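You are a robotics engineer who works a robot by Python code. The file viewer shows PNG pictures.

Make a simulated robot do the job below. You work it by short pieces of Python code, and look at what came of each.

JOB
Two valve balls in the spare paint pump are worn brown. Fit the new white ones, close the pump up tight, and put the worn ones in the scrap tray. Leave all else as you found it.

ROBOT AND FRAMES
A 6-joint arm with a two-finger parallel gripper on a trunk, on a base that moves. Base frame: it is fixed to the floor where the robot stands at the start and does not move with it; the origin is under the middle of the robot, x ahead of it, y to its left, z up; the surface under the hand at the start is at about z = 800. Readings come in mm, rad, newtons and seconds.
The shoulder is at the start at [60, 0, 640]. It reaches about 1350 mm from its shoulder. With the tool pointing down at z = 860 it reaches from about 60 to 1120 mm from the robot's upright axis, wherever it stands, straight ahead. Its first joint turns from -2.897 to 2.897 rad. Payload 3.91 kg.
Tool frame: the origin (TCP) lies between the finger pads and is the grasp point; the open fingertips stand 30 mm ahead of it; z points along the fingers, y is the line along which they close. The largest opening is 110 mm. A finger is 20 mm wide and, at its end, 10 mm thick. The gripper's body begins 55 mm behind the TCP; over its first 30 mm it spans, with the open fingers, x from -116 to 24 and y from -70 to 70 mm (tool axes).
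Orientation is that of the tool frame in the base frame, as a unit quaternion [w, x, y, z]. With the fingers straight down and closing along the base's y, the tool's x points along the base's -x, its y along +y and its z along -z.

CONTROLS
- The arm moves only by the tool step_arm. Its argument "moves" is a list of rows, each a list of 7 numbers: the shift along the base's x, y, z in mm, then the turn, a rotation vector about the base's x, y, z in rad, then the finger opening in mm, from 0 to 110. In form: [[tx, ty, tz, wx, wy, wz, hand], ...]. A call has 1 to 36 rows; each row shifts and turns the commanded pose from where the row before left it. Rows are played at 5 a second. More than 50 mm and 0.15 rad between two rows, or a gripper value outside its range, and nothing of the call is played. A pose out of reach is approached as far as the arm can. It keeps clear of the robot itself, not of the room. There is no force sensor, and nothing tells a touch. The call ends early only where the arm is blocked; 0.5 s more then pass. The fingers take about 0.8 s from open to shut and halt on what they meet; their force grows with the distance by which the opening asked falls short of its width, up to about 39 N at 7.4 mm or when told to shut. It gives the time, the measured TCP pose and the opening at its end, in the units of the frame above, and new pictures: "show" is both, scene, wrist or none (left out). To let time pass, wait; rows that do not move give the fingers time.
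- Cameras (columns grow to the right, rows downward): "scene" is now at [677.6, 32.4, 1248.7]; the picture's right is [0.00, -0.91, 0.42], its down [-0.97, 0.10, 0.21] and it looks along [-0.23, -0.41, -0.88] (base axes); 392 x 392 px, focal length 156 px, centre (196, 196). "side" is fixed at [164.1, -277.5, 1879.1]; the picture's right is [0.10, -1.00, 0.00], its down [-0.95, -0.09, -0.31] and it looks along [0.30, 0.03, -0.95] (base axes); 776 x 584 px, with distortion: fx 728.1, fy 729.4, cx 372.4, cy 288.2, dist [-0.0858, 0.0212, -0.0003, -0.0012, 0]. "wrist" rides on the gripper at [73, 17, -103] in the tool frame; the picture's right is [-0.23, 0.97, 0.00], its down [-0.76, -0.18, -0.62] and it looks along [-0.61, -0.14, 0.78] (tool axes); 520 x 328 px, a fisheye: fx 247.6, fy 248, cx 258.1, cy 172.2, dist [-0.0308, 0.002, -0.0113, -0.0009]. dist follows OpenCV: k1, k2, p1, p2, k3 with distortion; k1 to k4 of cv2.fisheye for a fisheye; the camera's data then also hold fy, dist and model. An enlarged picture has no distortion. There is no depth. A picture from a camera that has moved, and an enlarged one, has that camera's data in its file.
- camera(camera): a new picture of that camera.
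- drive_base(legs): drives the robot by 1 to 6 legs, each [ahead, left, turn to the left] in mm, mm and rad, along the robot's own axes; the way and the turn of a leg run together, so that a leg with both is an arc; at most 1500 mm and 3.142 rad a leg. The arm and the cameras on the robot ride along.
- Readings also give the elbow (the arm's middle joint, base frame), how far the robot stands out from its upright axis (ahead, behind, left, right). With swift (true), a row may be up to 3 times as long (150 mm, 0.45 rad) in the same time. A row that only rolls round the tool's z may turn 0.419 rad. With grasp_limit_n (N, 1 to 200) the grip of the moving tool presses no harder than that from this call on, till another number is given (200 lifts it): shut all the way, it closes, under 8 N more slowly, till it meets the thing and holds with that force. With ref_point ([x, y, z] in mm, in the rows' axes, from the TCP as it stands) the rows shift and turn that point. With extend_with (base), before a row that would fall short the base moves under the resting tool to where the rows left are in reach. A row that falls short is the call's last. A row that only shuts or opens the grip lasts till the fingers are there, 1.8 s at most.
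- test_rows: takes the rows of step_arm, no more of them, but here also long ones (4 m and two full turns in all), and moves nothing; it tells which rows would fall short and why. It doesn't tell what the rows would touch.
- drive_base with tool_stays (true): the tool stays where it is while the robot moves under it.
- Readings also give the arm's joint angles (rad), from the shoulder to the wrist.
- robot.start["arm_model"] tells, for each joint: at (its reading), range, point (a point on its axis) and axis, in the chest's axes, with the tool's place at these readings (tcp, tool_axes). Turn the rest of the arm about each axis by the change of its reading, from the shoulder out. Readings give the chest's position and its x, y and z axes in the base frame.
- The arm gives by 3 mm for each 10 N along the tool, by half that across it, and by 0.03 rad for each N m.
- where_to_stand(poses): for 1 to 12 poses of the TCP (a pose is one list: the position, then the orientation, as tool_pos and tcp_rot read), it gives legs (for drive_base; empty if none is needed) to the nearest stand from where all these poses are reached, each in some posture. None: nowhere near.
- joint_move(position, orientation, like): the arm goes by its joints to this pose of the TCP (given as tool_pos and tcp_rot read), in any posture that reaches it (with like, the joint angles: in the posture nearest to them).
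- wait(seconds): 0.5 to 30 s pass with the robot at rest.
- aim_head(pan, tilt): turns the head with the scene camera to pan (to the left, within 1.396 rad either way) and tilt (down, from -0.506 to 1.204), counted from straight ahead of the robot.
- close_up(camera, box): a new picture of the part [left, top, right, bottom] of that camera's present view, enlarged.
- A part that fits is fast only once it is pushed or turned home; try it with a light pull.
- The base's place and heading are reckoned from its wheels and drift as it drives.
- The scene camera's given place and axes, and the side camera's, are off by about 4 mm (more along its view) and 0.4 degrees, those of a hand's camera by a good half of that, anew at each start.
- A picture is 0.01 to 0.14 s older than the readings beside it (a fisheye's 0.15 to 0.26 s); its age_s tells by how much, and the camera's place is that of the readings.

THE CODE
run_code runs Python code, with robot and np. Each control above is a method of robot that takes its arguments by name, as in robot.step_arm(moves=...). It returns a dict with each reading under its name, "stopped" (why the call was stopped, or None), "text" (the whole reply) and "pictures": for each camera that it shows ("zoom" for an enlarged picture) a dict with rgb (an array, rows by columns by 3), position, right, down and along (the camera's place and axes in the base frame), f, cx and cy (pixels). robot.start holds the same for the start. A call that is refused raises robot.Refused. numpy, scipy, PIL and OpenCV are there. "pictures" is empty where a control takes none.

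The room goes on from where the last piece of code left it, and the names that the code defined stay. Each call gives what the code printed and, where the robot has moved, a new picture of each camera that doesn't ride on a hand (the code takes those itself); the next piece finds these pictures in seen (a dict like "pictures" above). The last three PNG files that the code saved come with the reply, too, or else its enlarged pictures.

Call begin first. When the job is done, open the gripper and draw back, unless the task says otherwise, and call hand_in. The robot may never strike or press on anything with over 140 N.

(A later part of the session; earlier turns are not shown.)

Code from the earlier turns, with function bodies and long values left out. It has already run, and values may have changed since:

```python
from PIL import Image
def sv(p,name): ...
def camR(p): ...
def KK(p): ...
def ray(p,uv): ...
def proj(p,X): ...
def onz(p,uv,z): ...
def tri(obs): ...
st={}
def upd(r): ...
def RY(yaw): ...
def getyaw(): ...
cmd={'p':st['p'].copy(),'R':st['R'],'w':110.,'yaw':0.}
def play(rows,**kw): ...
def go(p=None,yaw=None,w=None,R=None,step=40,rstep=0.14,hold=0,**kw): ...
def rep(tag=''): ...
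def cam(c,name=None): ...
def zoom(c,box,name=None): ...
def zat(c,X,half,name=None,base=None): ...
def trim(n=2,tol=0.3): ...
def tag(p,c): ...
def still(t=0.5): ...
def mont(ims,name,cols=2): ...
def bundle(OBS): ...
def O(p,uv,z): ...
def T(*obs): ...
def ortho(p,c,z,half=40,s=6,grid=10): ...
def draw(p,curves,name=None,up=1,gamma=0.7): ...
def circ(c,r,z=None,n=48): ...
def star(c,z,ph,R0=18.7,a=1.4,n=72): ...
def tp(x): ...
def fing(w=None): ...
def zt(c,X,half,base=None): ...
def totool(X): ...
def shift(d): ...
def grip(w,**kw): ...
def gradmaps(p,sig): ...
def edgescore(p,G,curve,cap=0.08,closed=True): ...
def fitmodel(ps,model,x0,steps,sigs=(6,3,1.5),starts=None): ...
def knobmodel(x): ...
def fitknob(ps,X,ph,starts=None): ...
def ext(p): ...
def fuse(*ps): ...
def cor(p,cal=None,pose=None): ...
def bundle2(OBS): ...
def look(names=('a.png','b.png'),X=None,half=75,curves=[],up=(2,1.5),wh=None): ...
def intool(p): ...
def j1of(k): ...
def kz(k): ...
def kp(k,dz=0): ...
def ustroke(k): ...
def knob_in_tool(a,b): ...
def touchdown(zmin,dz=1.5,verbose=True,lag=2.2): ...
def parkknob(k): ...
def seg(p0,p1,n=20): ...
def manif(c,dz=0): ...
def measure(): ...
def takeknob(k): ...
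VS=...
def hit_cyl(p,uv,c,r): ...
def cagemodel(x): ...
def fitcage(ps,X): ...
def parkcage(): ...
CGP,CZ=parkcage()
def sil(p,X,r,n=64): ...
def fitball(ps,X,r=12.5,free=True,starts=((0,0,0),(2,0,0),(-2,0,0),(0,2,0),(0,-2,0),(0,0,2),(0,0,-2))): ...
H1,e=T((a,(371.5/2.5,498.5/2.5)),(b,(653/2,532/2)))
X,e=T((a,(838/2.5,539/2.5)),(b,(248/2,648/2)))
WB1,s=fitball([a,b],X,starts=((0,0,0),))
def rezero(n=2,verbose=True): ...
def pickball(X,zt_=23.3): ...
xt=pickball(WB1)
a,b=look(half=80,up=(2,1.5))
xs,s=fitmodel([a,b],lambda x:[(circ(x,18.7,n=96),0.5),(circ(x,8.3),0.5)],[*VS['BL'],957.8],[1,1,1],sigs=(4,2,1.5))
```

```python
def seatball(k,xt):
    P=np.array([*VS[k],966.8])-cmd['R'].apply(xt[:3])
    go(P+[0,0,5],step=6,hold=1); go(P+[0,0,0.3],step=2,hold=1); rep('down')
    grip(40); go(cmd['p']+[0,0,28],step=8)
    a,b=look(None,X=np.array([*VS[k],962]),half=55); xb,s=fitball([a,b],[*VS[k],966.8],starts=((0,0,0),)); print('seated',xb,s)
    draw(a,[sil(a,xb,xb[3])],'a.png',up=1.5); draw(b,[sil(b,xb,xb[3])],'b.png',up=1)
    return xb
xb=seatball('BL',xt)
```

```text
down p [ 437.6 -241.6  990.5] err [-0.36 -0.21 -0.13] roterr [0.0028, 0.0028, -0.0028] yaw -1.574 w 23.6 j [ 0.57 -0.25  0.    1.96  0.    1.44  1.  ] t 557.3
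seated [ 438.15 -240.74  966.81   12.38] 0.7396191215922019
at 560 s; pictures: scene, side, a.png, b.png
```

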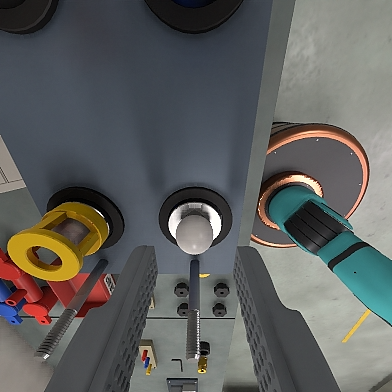

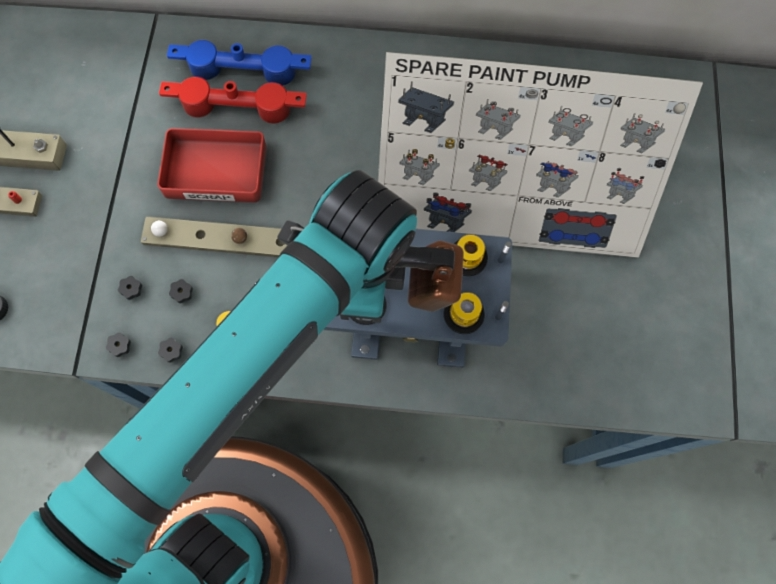

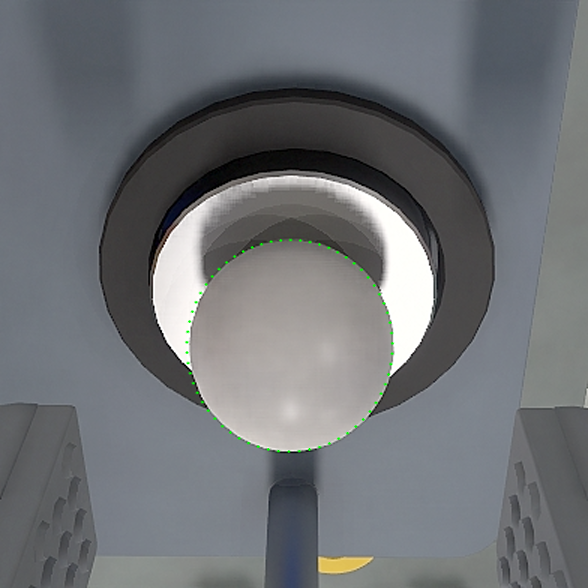

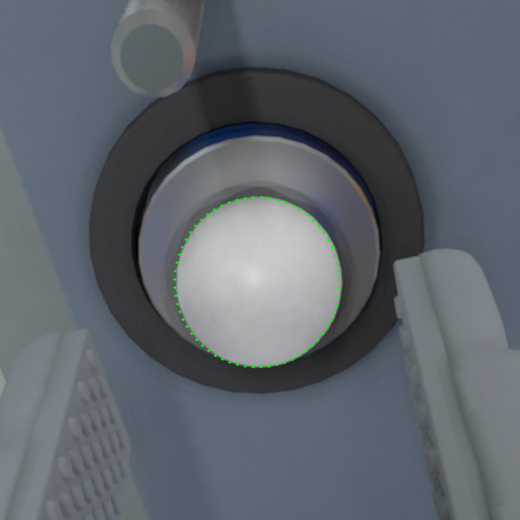

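```python
def pickcage(X):
    go([*cmd['p'][:2],1075]); go([X[0],X[1],1075],yaw=0,w=52); go([X[0],X[1],875]); rezero(1)
    a,b=look(None,X=np.array(X[:3])); x,s=fitcage([a,b],X); print('cage',x,s)
    assert np.linalg.norm(x-X)<3
    go([x[0],x[1],x[2]+15],step=8,hold=1); grip(0,grasp_limit_n=15); still(); rep('grip')
    go(cmd['p']+[0,0,25],step=6,hold=1)
    a,b=look(None,half=80); xt,s=fitcage([intool(a),intool(b)],[0,0,15]); print('in tool',xt,s)
    return xt
def cageabove(k,yaw,ct):
    go([*cmd['p'][:2],1085]); go([*VS[k],1085],yaw=yaw)
    P=np.array([*VS[k],987.2])-cmd['R'].apply(ct)
    go(P+[0,0,30],step=15); rezero(2)
    a,b=look(None,half=85)
    xt,s=fitcage([intool(a),intool(b)],ct); t,R=a['pose']; C=t+R.apply(xt); print('cage in tool',xt,s,'world',C)
    bot=t+R.apply(xt+[0,0,29.4]); print('bottom',bot)
    cv=[circ(C,17.9),circ(bot,19),circ([*VS[k],957.6],18.7),circ([*VS[k],952],27.2)]
    draw(a,cv,'a.png',up=2.5); draw(b,cv,'b.png',up=2)
    return P,(a,b)
ct=pickcage(CGP)
P,(a,b)=cageabove('BL',-np.pi/2,ct)
```

```text
rezero [-0.25 -1.39  0.66] [-0.0047, -0.0015, -0.0059]
cage [425.51 -34.13 829.83] 0.6527248644236707
grip p [424.9 -33.7 845.5] err [-0.61  0.43  0.67] roterr [-0.004, 0.0, -0.004] yaw -0.004 w 35.4 j [ 0.09 -0.35  0.    2.3  -0.01  1.19 -0.09] t 570.4
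in tool [ 0.18  0.62 15.3 ] 0.6239753826164751
rezero [ 0.56  0.77 -1.4 ] [0.0006, -0.0021, 0.0]
cage in tool [ 0.19 -0.19 15.37] 0.6343475794652167 world [ 436.91 -240.28 1015.62]
bottom [ 436.84 -240.31  986.22]
at 583 s; pictures: scene, side, a.png, b.png
```

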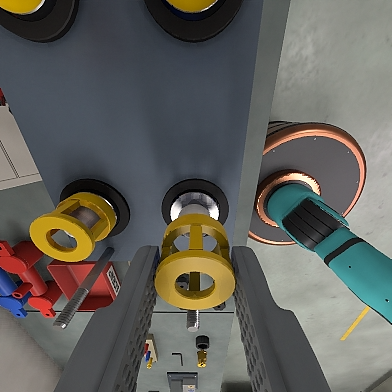

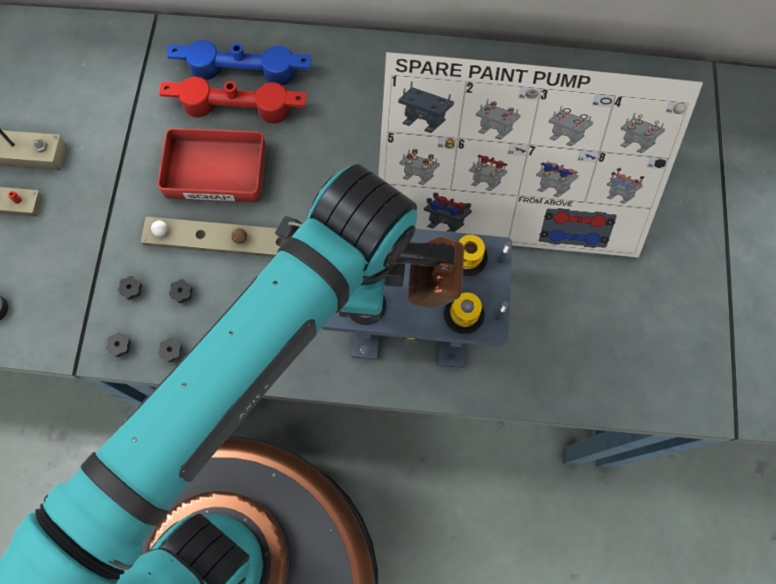

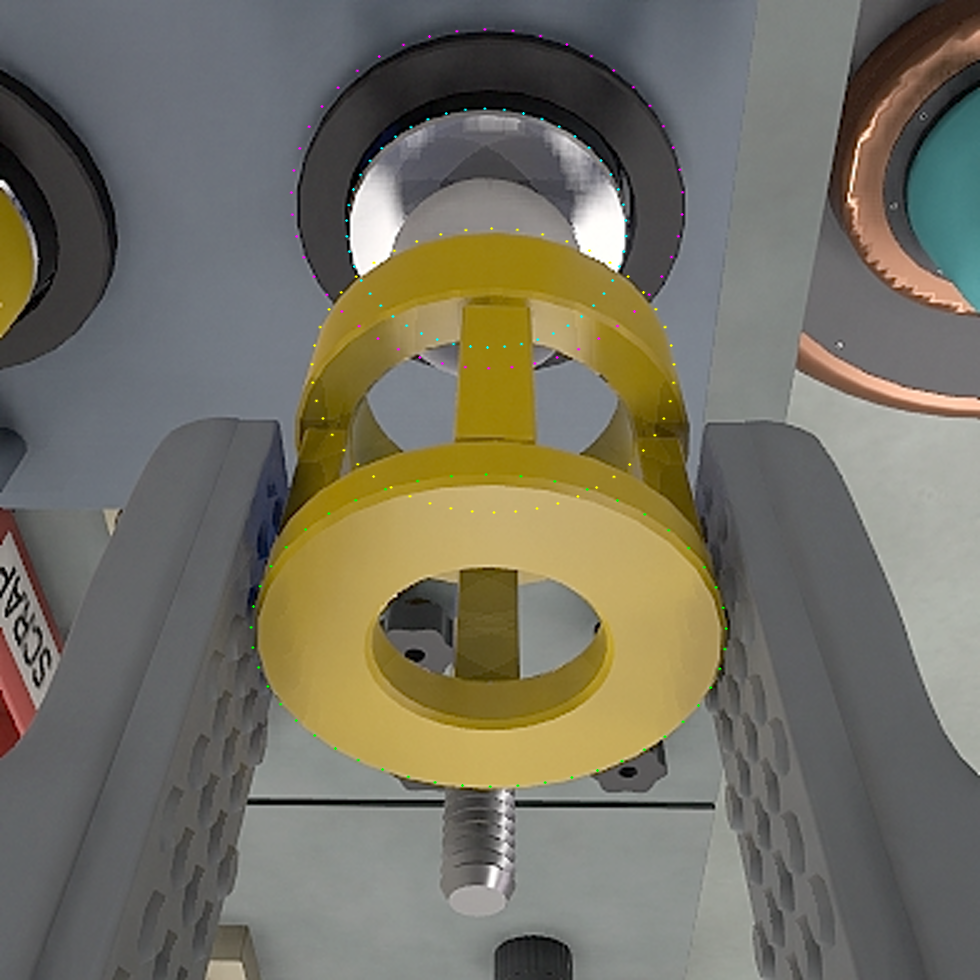

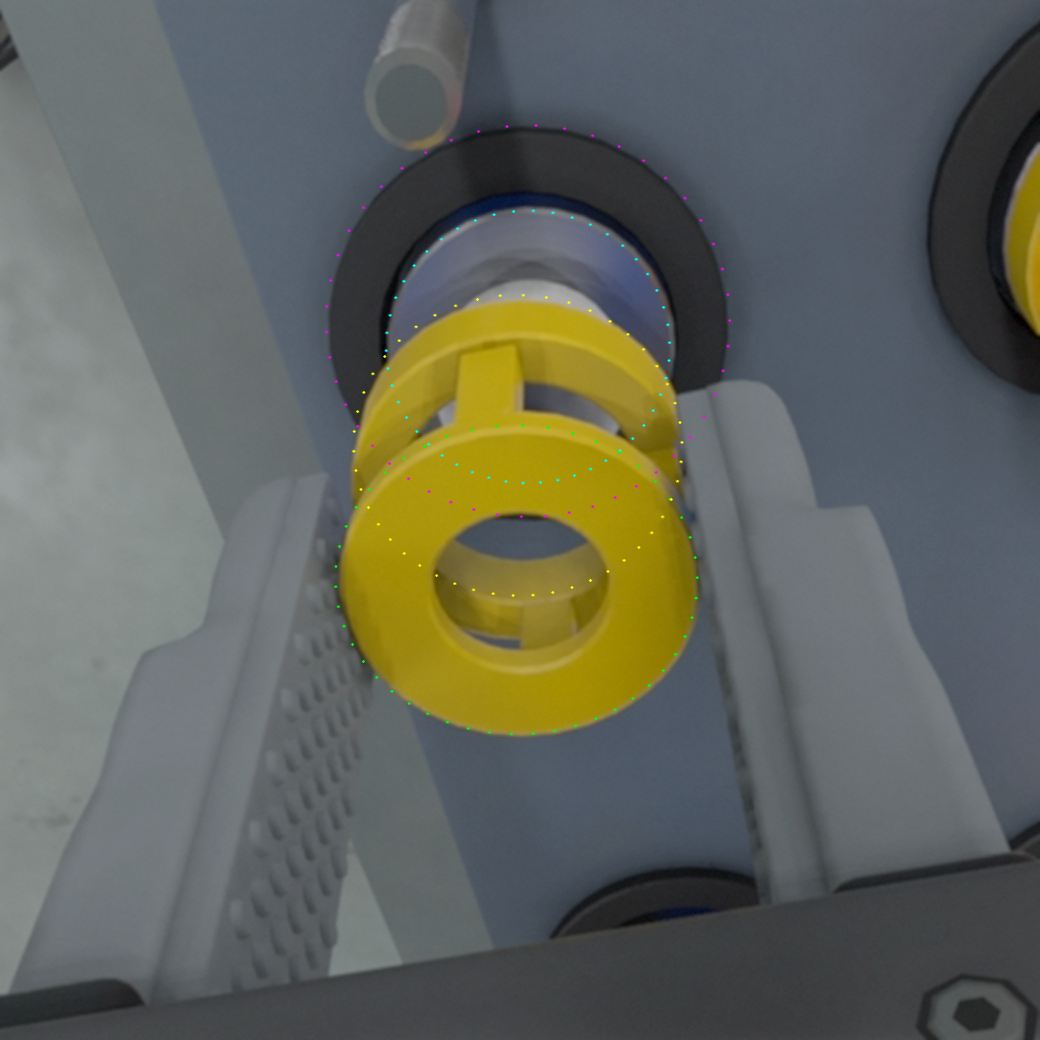

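```python
def cageplace(k,P,dxy):
    P=P+np.r_[dxy,0]
    go(P+[0,0,30]); go(P+[0,0,7],step=4,hold=1)
    a,b=look(None,half=85); xt,s=fitcage([intool(a),intool(b)],[0,0,15.3]); t,R=a['pose']; bot=t+R.apply(xt+[0,0,29.4])
    xs,s2=fitmodel([a,b],lambda x:[(circ([x[0],x[1],957.6],18.7,n=96),1)],VS[k],[.5,.5],sigs=(2,1.5,1.2)); print('bottom',bot,'seat',xs,s2)
    draw(a,[circ(bot,18.6),circ([*xs,957.6],18.7)],'c.png',up=2)
    d=np.clip((VS[k]+xs)/2-bot[:2],-1.5,1.5); P=P+np.r_[d,0]; go(P+[0,0,4],hold=1)
    c=touchdown(P[2]-5,dz=1.2,lag=1.3); zc=st['p'][2]; rep('down')
    assert c and abs(zc-P[2])<2
    go([P[0],P[1],zc-0.3],hold=1); grip(50); go(cmd['p']+[0,0,28],step=8)
    a,b=look(None,X=np.array([*VS[k],975]),half=60); xc,s=fitcage([a,b],[*VS[k],987.2]); print('cage set',xc,s)
    cv=[c for c,w in cagemodel(xc)]+[circ([*VS[k],957.6],18.7)]
    draw(a,cv,'a.png',up=2); draw(b,cv,'b.png',up=1.5)
cageplace('BL',P,[0.9,0])
```

```text
bottom [ 436.28 -240.73  965.68] seat [ 437.17 -239.95] 0.5201045785451834
contact [(np.float64(1005.3), np.float64(1004.8)), (np.float64(1004.1), np.float64(1003.6)), (np.float64(1002.9), np.float64(1003.1)), (np.float64(1001.7), np.float64(1003.1))]
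down p [ 438.2 -239.3 1003.1] err [-1.38  0.72  1.4 ] roterr [-0.0, 0.0028, -0.0028] yaw -1.574 w 35.4 j [ 0.56 -0.25  0.    1.94 -0.    1.46  1.01] t 588.8
cage set [ 439.25 -239.85  987.99] 0.6182104803365341
at 592 s; pictures: scene, side, c.png, a.png, b.png
```

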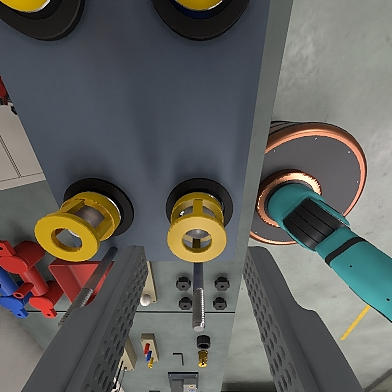

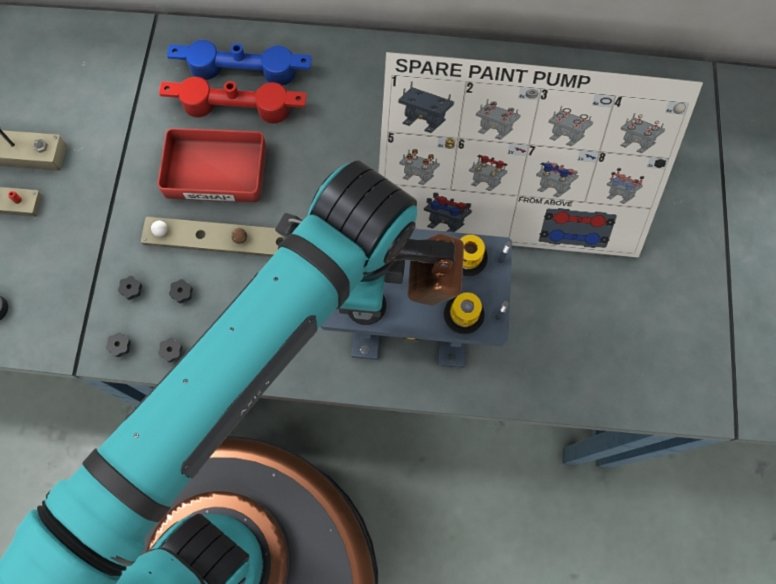

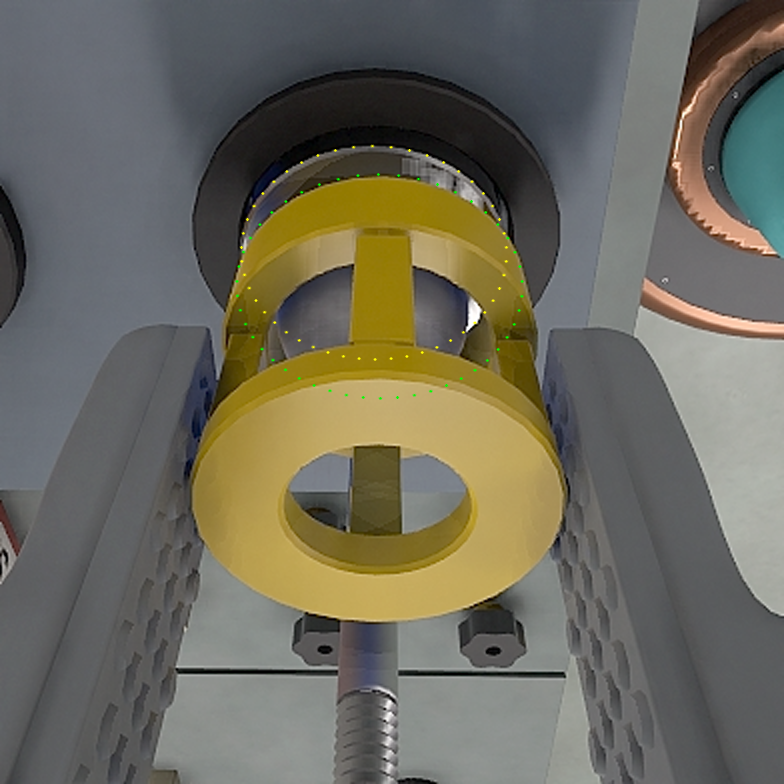

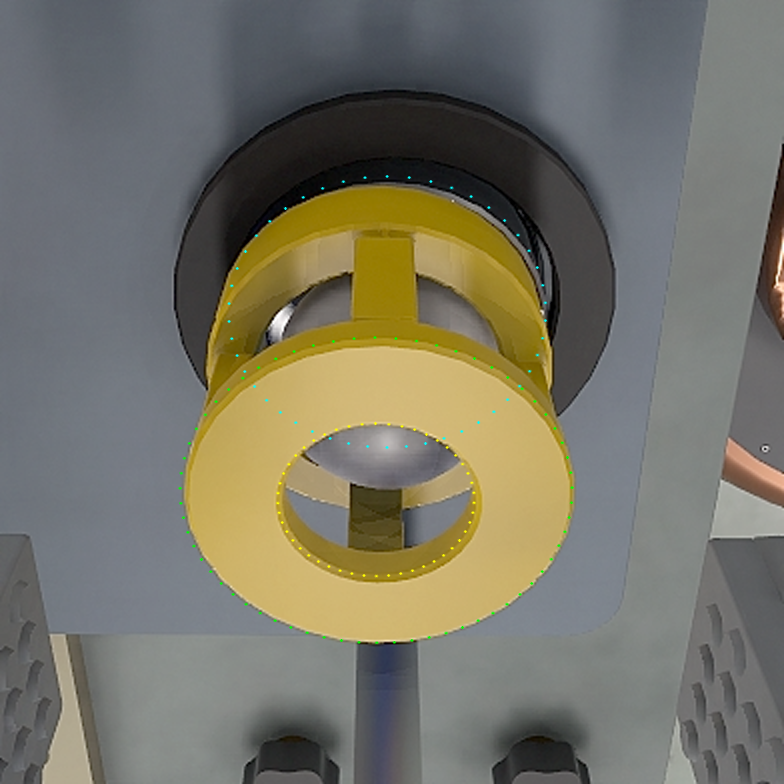

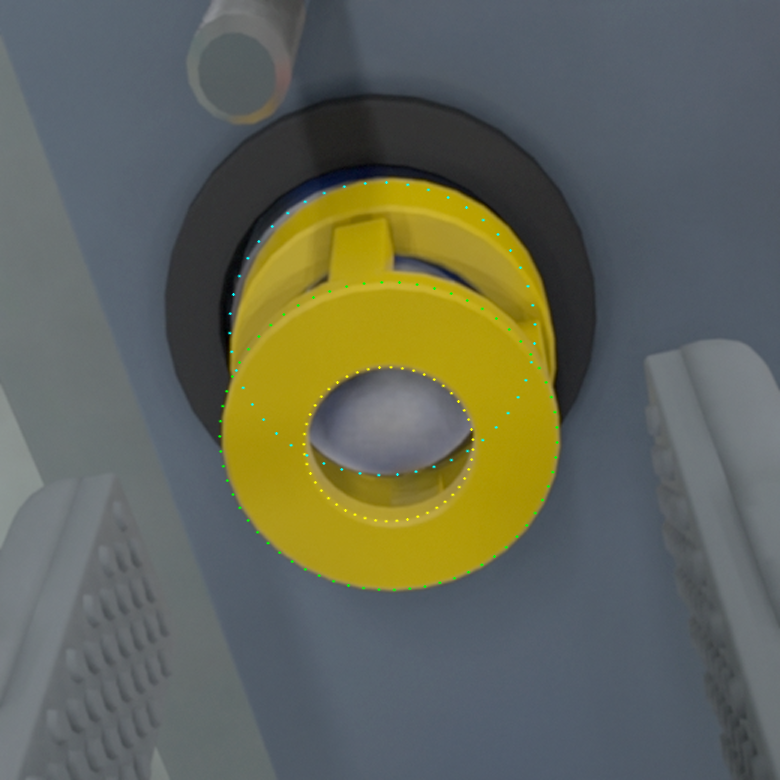

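```python
def centrecage(k,dxy=(0,0)):
    go([*(VS[k]+dxy),1012],w=48,step=8); rezero(3)
    go([*(VS[k]+dxy),1002.5],step=5,hold=1); grip(0,grasp_limit_n=10); still(); rep('grip'); grip(48); go(cmd['p']+[0,0,28],step=8)
    a,b=look(None,X=np.array([*VS[k],975]),half=60); xc,s=fitcage([a,b],[*VS[k],987.2]); print('cage set',xc,s)
    cv=[c for c,w in cagemodel(xc)]
    draw(a,cv,'a.png',up=2); draw(b,cv,'b.png',up=1.5)
centrecage('BL')
```

```text
rezero [ 0.29 -0.37  0.91] [-0.0011, 0.0026, 0.0004]
grip p [ 437.7 -240.  1002.9] err [-0.3  0.4  0.4] roterr [-0.0028, -0.0, -0.0] yaw -1.571 w 35.7 j [ 0.56 -0.25  0.    1.94 -0.    1.46  1.01] t 601.7
cage set [ 438.36 -239.9   987.8 ] 0.619381683728093
at 604 s; pictures: scene, side, a.png, b.png
```

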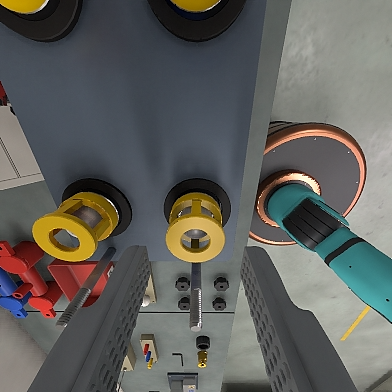

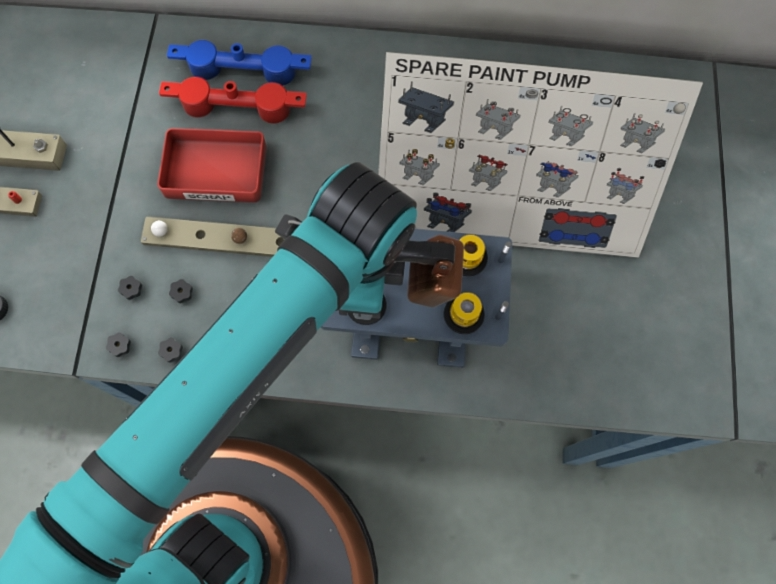

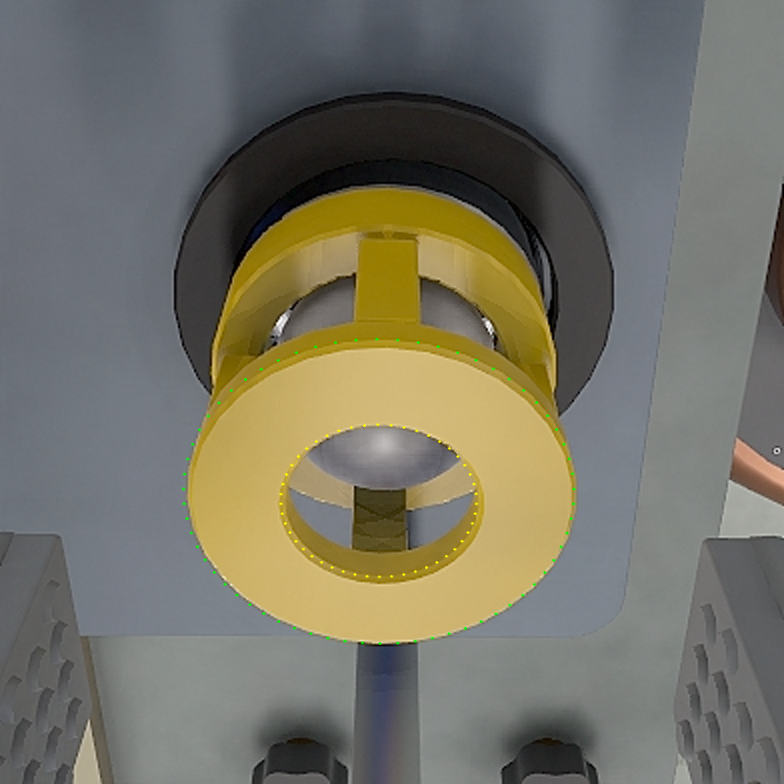

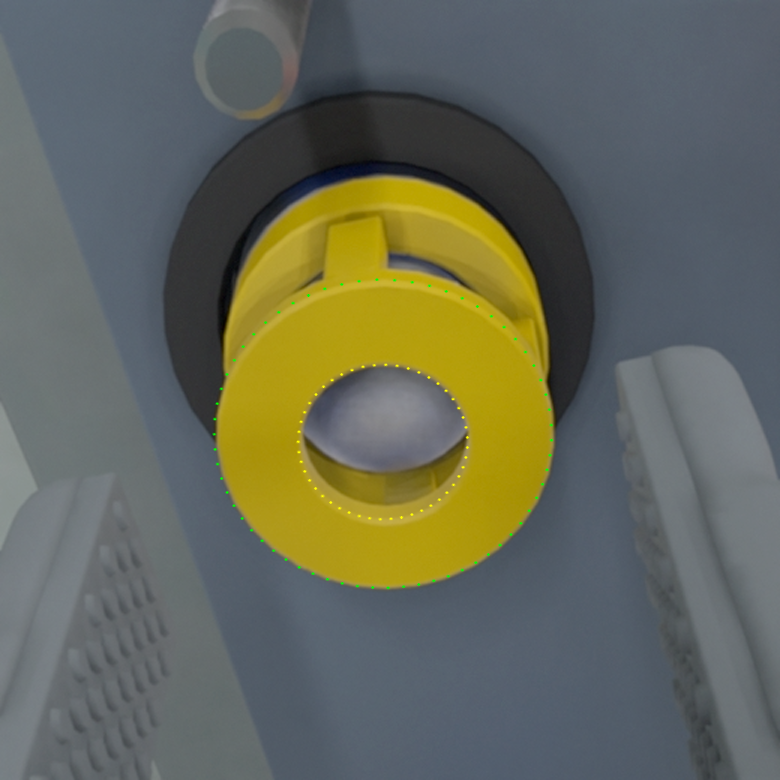

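```python
go([*VS['BL'],1075]); go([*VS['RR'],1075],yaw=np.pi/2,w=52); go([*VS['RR'],1030],step=20); rezero(2)
a,b=look(None,X=np.array([*VS['RR'],975]),half=60); xc,s=fitcage([a,b],[*VS['RR'],987.5]); print(xc,s)
draw(a,[c for c,w in cagemodel(xc)],'a.png',up=2)
assert np.linalg.norm(xc[:2]-VS['RR'])<2
go([*((xc[:2]+VS['RR'])/2),1002.3],step=8,hold=1)
grip(0,grasp_limit_n=15); still(); rep('grip')
go(cmd['p']+[0,0,8],step=2,hold=1); rep()
a,b=look(None,half=90); xt,s=fitcage([intool(a),intool(b)],[0,0,15]); print('in tool',xt,s); draw(a,[],'b.png',up=1.5)
assert abs(xt[2]-15)<2 and 34<st['w']<37
CGP,CZ=parkcage()
```

```text
rezero [-0.72  1.31  0.28] [-0.0072, -0.0003, 0.0013]
[ 517.85 -370.59  986.04] 0.6620395653371254
grip p [ 517.6 -369.6 1002.3] err [-0.33  0.89  0.  ] roterr [-0.0028, 0.0, -0.0028] yaw 1.568 w 35.2 j [ 0.68 -0.02  0.    1.72 -0.    1.44 -2.25] t 618.8
 p [ 518.6 -369.8 1011.5] err [0.67 0.69 1.2 ] roterr [-0.0028, 0.0, -0.0028] yaw 1.568 w 35.2 j [ 0.68 -0.02  0.    1.7  -0.    1.45 -2.25] t 620.1
in tool [ 0.25  0.03 17.8 ] 0.511240851550481
Traceback (most recent call last):
  File "code48", line 10, in <module>
    assert abs(xt[2]-15)<2 and 34<st['w']<37
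           ^^^^^^^^^^^^^^^^^^^^^^^^^^^^^^^^^
AssertionError
at 621 s; pictures: scene, side, a.png, b.png
```

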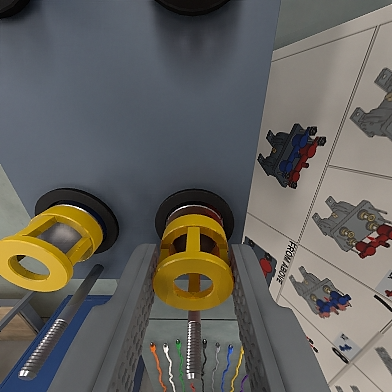

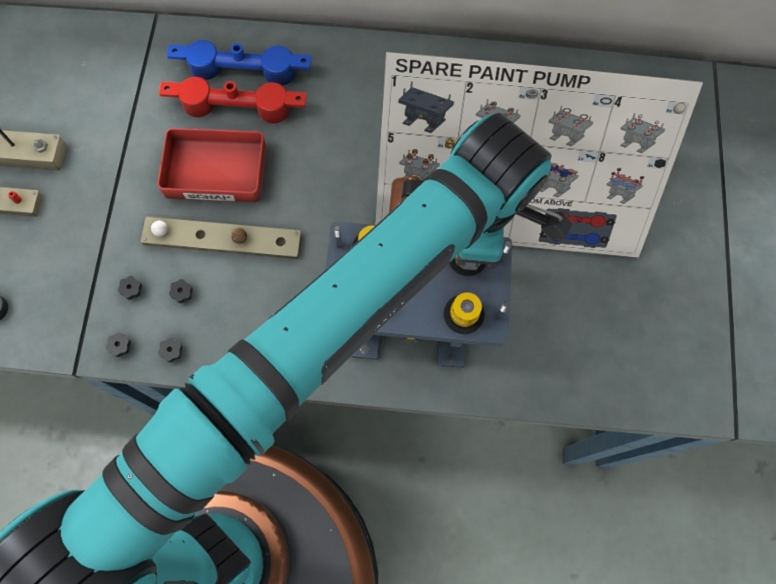

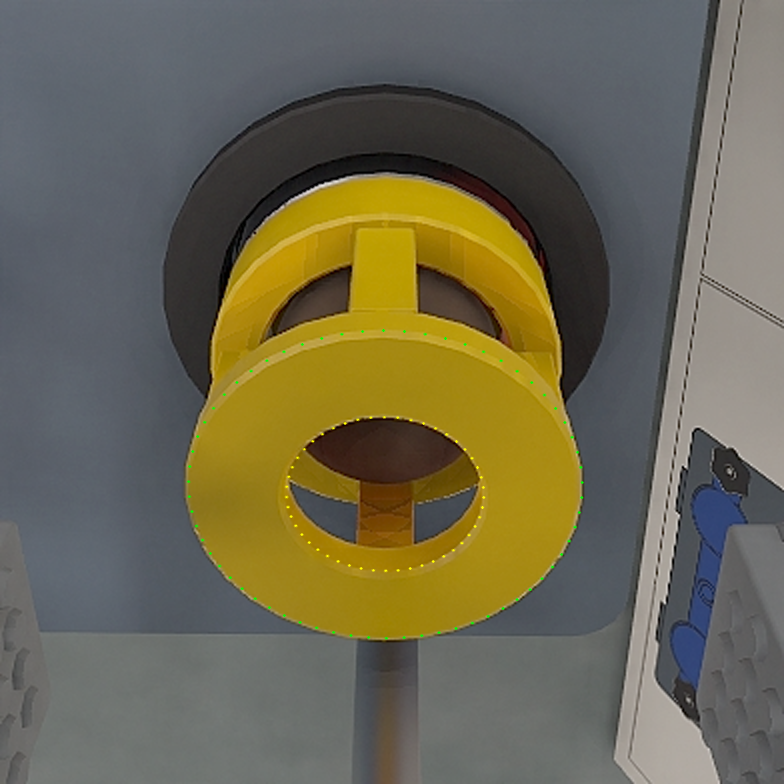

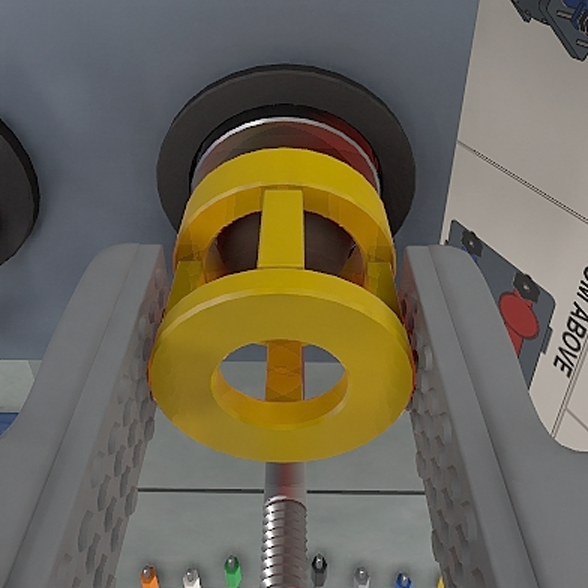

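```python
CGP,CZ=parkcage()
go([*VS['RR'],1075],yaw=np.pi/2,w=42); go([*VS['RR'],1020],step=20); rezero(2)
a,b=look(None,X=np.array([*VS['RR'],962]),half=55); xb,s=fitball([a,b],[*VS['RR'],966.8],starts=((0,0,0),)); print('ball',xb,s)
draw(a,[sil(a,xb,xb[3])],'a.png',up=2)
assert np.linalg.norm(xb[:3]-[*VS['RR'],966.8])<2
go([*((xb[:2]+VS['RR'])/2),990.5],step=8,hold=1); rep()
grip(0,grasp_limit_n=15); still(); rep('grip')
go(cmd['p']+[0,0,18],step=4,hold=1)
a,b=look(None,half=80); xt,s=fitball([intool(a),intool(b)],[0,0,23.5],starts=((0,0,0),)); print('in tool',xt,s); draw(a,[],'b.png',up=2);
```

```text
contact [(np.float64(850.5), np.float64(851.1)), (np.float64(849.0), np.float64(849.4)), (np.float64(847.5), np.float64(846.9)), (np.float64(846.0), np.float64(846.2)), (np.float64(844.5), np.float64(844.9)), (np.float64(843.0), np.float64(844.5)), (np.float64(841.5), np.float64(844.5))]
parked cage [422.75 -34.15 828.98] 0.6530284691573691
rezero [-1.42 -0.99 -0.42] [-0.0006, 0.0011, 0.0023]
ball [ 517.44 -370.88  966.     12.44] 0.5895080256687883
 p [ 516.6 -371.3  989.8] err [-1.12 -0.66 -0.7 ] roterr [0.0014, -0.0014, -0.0028] yaw 1.568 w 43.0 j [ 0.68 -0.01  0.    1.74  0.    1.42 -2.25] t 646.1
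grip p [ 517.8 -370.   989.9] err [ 0.08  0.64 -0.6 ] roterr [-0.0014, 0.0042, 0.0028] yaw 1.574 w 23.7 j [ 0.68 -0.01  0.    1.73 -0.    1.42 -2.25] t 647.9
in tool [-0.3   0.24 24.51 12.52] 0.6571695853414414
at 650 s; pictures: scene, side, c.png, a.png, b.png
```

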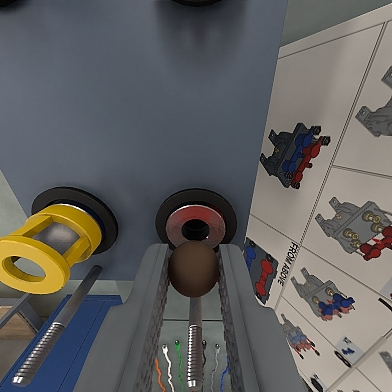

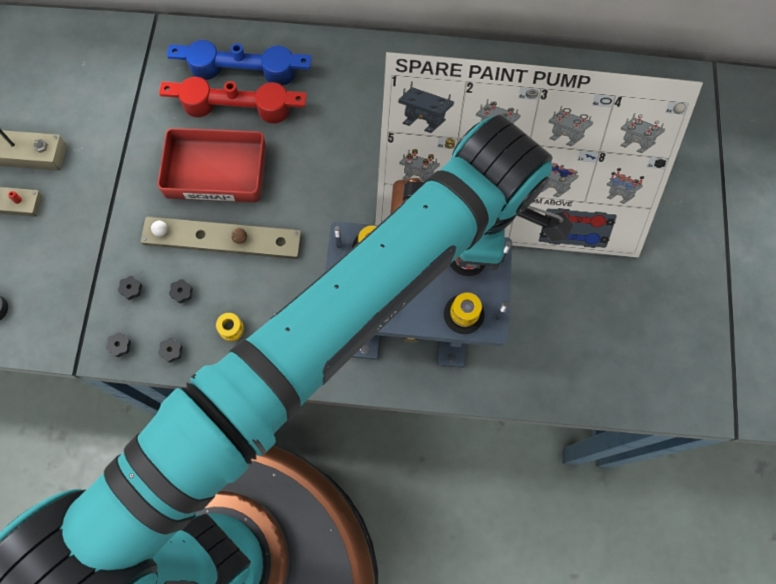

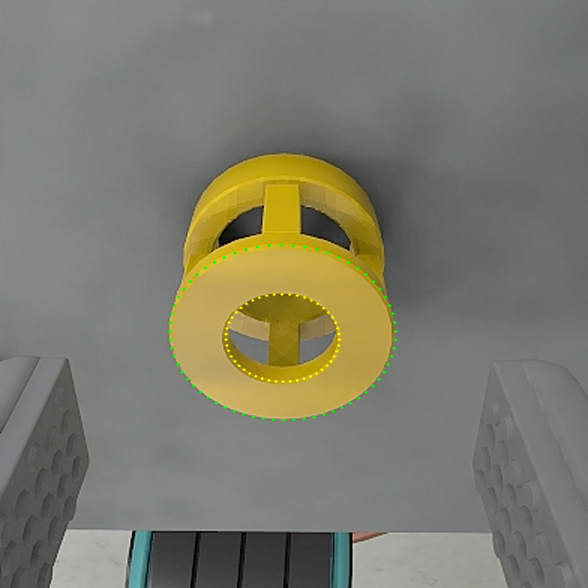

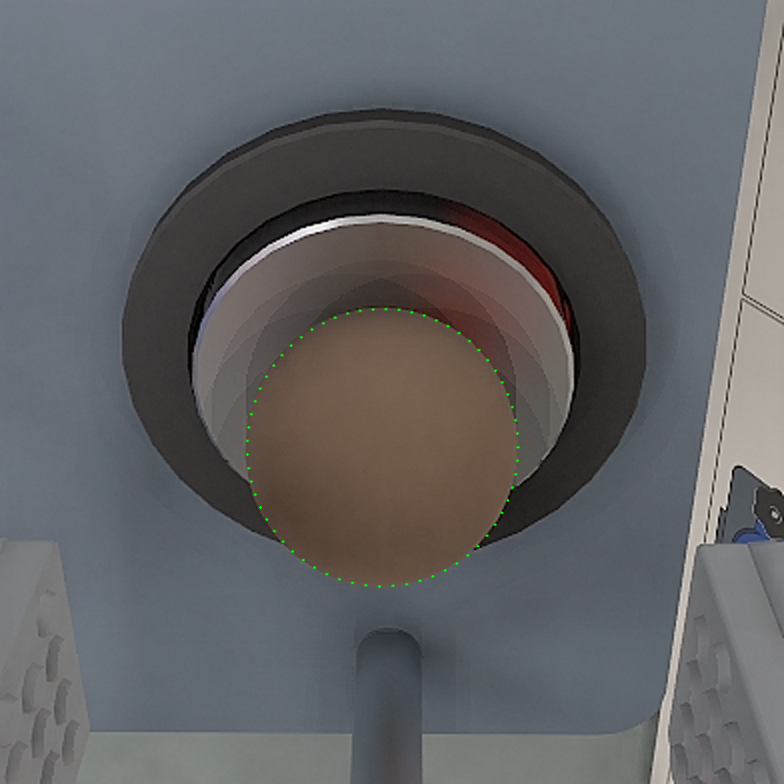

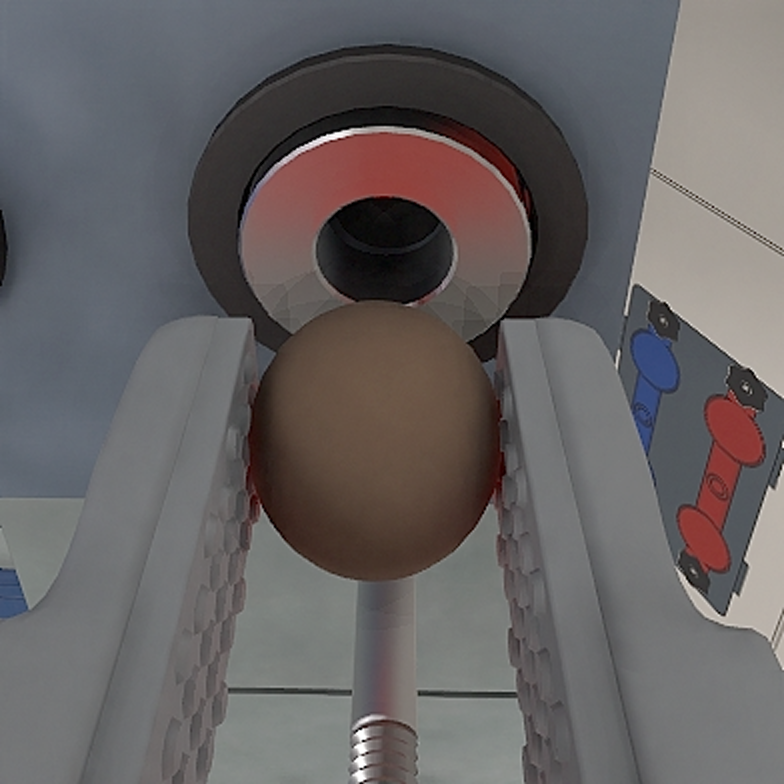

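```python
go([*cmd['p'][:2],1075],step=20); go([568,36.3,1075],yaw=0); go([568,36.3,885]); rezero(2)
a,b=look(None,X=np.array([568,36,812]),half=70)
H2,s=fitmodel([a,b],lambda x:[(circ(x,7.7),1)],[568,36.3,811.2],[1,1,1]); print('hole',H2,s)
draw(a,[circ(H2,7.7)],'a.png',up=1.5)
assert np.linalg.norm(H2-[568,36.3,811.2])<2.5
P=np.array([H2[0],H2[1],821.8])-cmd['R'].apply(xt[:3])
go(P+[0,0,5],step=8,hold=1); go(P+[0,0,0],step=2,hold=1); rep('down'); grip(40); go([P[0],P[1],885],step=12)
a,b=look(None,X=np.array([568,36,820]),half=70); WN2,s=fitball([a,b],[H2[0],H2[1],821.8],starts=((0,0,0),)); print('parked worn',WN2,s); draw(a,[sil(a,WN2,WN2[3])],'b.png',up=1.5)
xt=pickball(np.array([568,100,821.7]))
```

```text
rezero [ 0.17 -1.23  0.06] [-0.0029, -0.0071, -0.0063]
hole [568.15  36.51 811.89] 0.745244920944059
down p [567.2  34.9 846. ] err [-0.65 -1.36 -0.31] roterr [-0.008, 0.0, -0.002] yaw -0.002 w 23.7 j [-0.07 -0.1   0.    2.09 -0.01  1.15  0.08] t 662.5
parked worn [567.82  36.51 822.47  12.39] 0.6121430451935364
rezero [-0.97  1.92  0.59] [0.0069, -0.0012, 0.0024]
ball [567.99 100.47 821.52  12.37] 0.6577683778140736
grip p [567.3 100.  844.3] err [-0.69 -0.47 -0.52] roterr [0.0, -0.002, -0.002] yaw -0.002 w 23.6 j [-0.2  -0.08  0.    2.08  0.    1.14  0.2 ] t 673.0
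in tool [-0.31  0.36 23.46 12.44] 0.5215254079688383
at 675 s; pictures: scene, side, a.png, b.png, c.png
```

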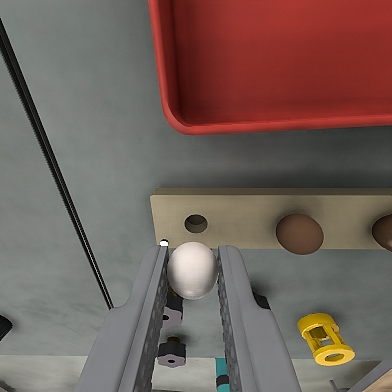

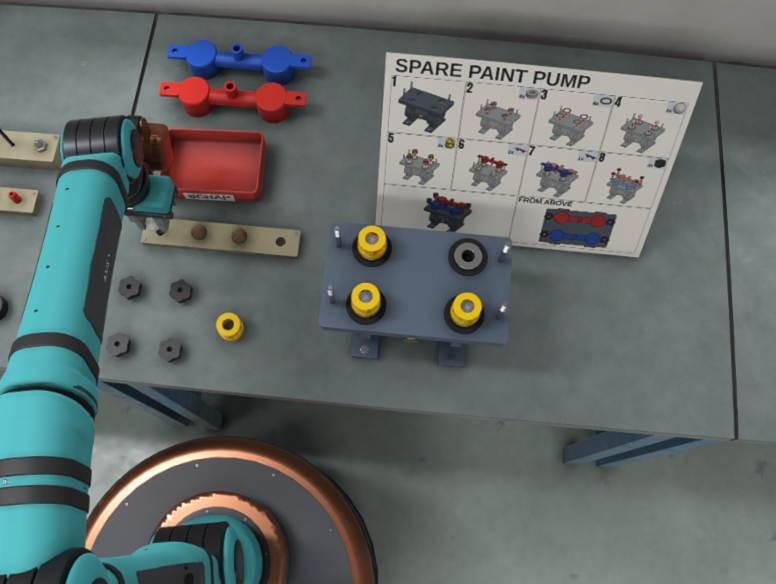

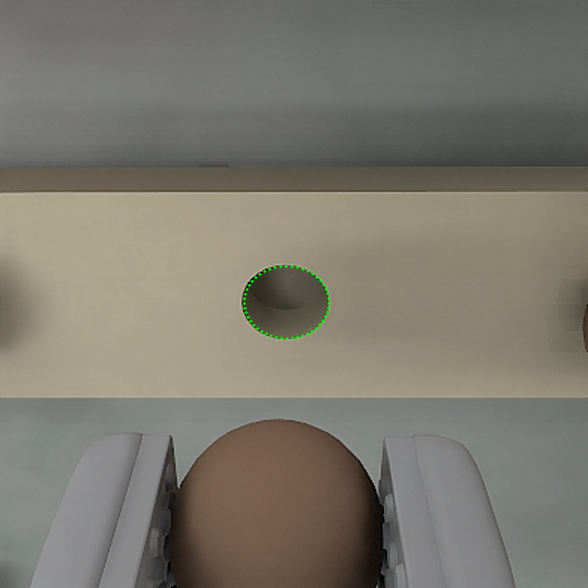

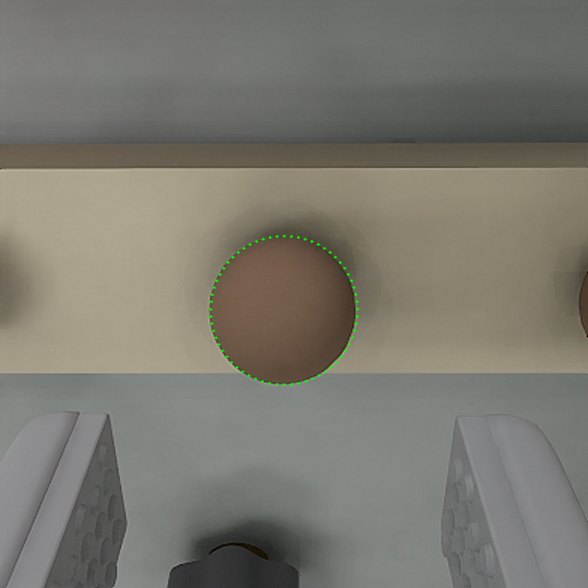

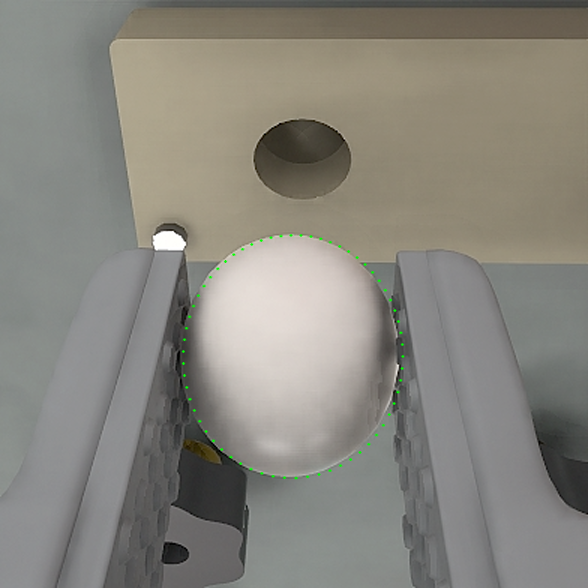

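```python
go([*cmd['p'][:2],1075]); go([*VS['RR'],1075],yaw=np.pi/2); go([*VS['RR'],1010],step=20); rezero(2)
xb=seatball('RR',xt)
Image.open('a.png').save('c.png')
assert np.linalg.norm(xb[:3]-[*VS['RR'],966.6])<2
ct=pickcage(CGP)
P,(a,b)=cageabove('RR',np.pi/2,ct)
```

```text
rezero [ 1.62 -1.14 -0.64] [-0.0032, -0.0078, -0.0002]
down p [ 518.3 -370.2  991.8] err [-0.06  0.51  1.24] roterr [0.0042, -0.0014, 0.0] yaw 1.571 w 23.6 j [ 0.68 -0.01  0.    1.73  0.    1.42 -2.25] t 687.7
seated [ 517.54 -370.19  965.77   12.5 ] 0.7752753974217865
rezero [ 0.14 -0.11  0.43] [0.001, -0.0034, 0.0008]
cage [423.26 -34.34 829.68] 0.6527417028669584
grip p [423.  -33.3 845.9] err [-0.26  1.04  1.22] roterr [-0.002, 0.0, 0.0] yaw -0.000 w 35.5 j [ 0.09 -0.35  0.    2.31 -0.    1.19 -0.09] t 701.8
in tool [ 0.4   0.61 16.48] 0.6258064221458843
rezero [-0.02  0.78 -1.81] [-0.0039, 0.0046, 0.0002]
cage in tool [-0.18  0.4  17.18] 0.6066272422062498 world [ 517.72 -369.36 1016.79]
bottom [ 517.86 -369.26  987.39]
at 715 s; pictures: scene, side, c.png, a.png, b.png
```

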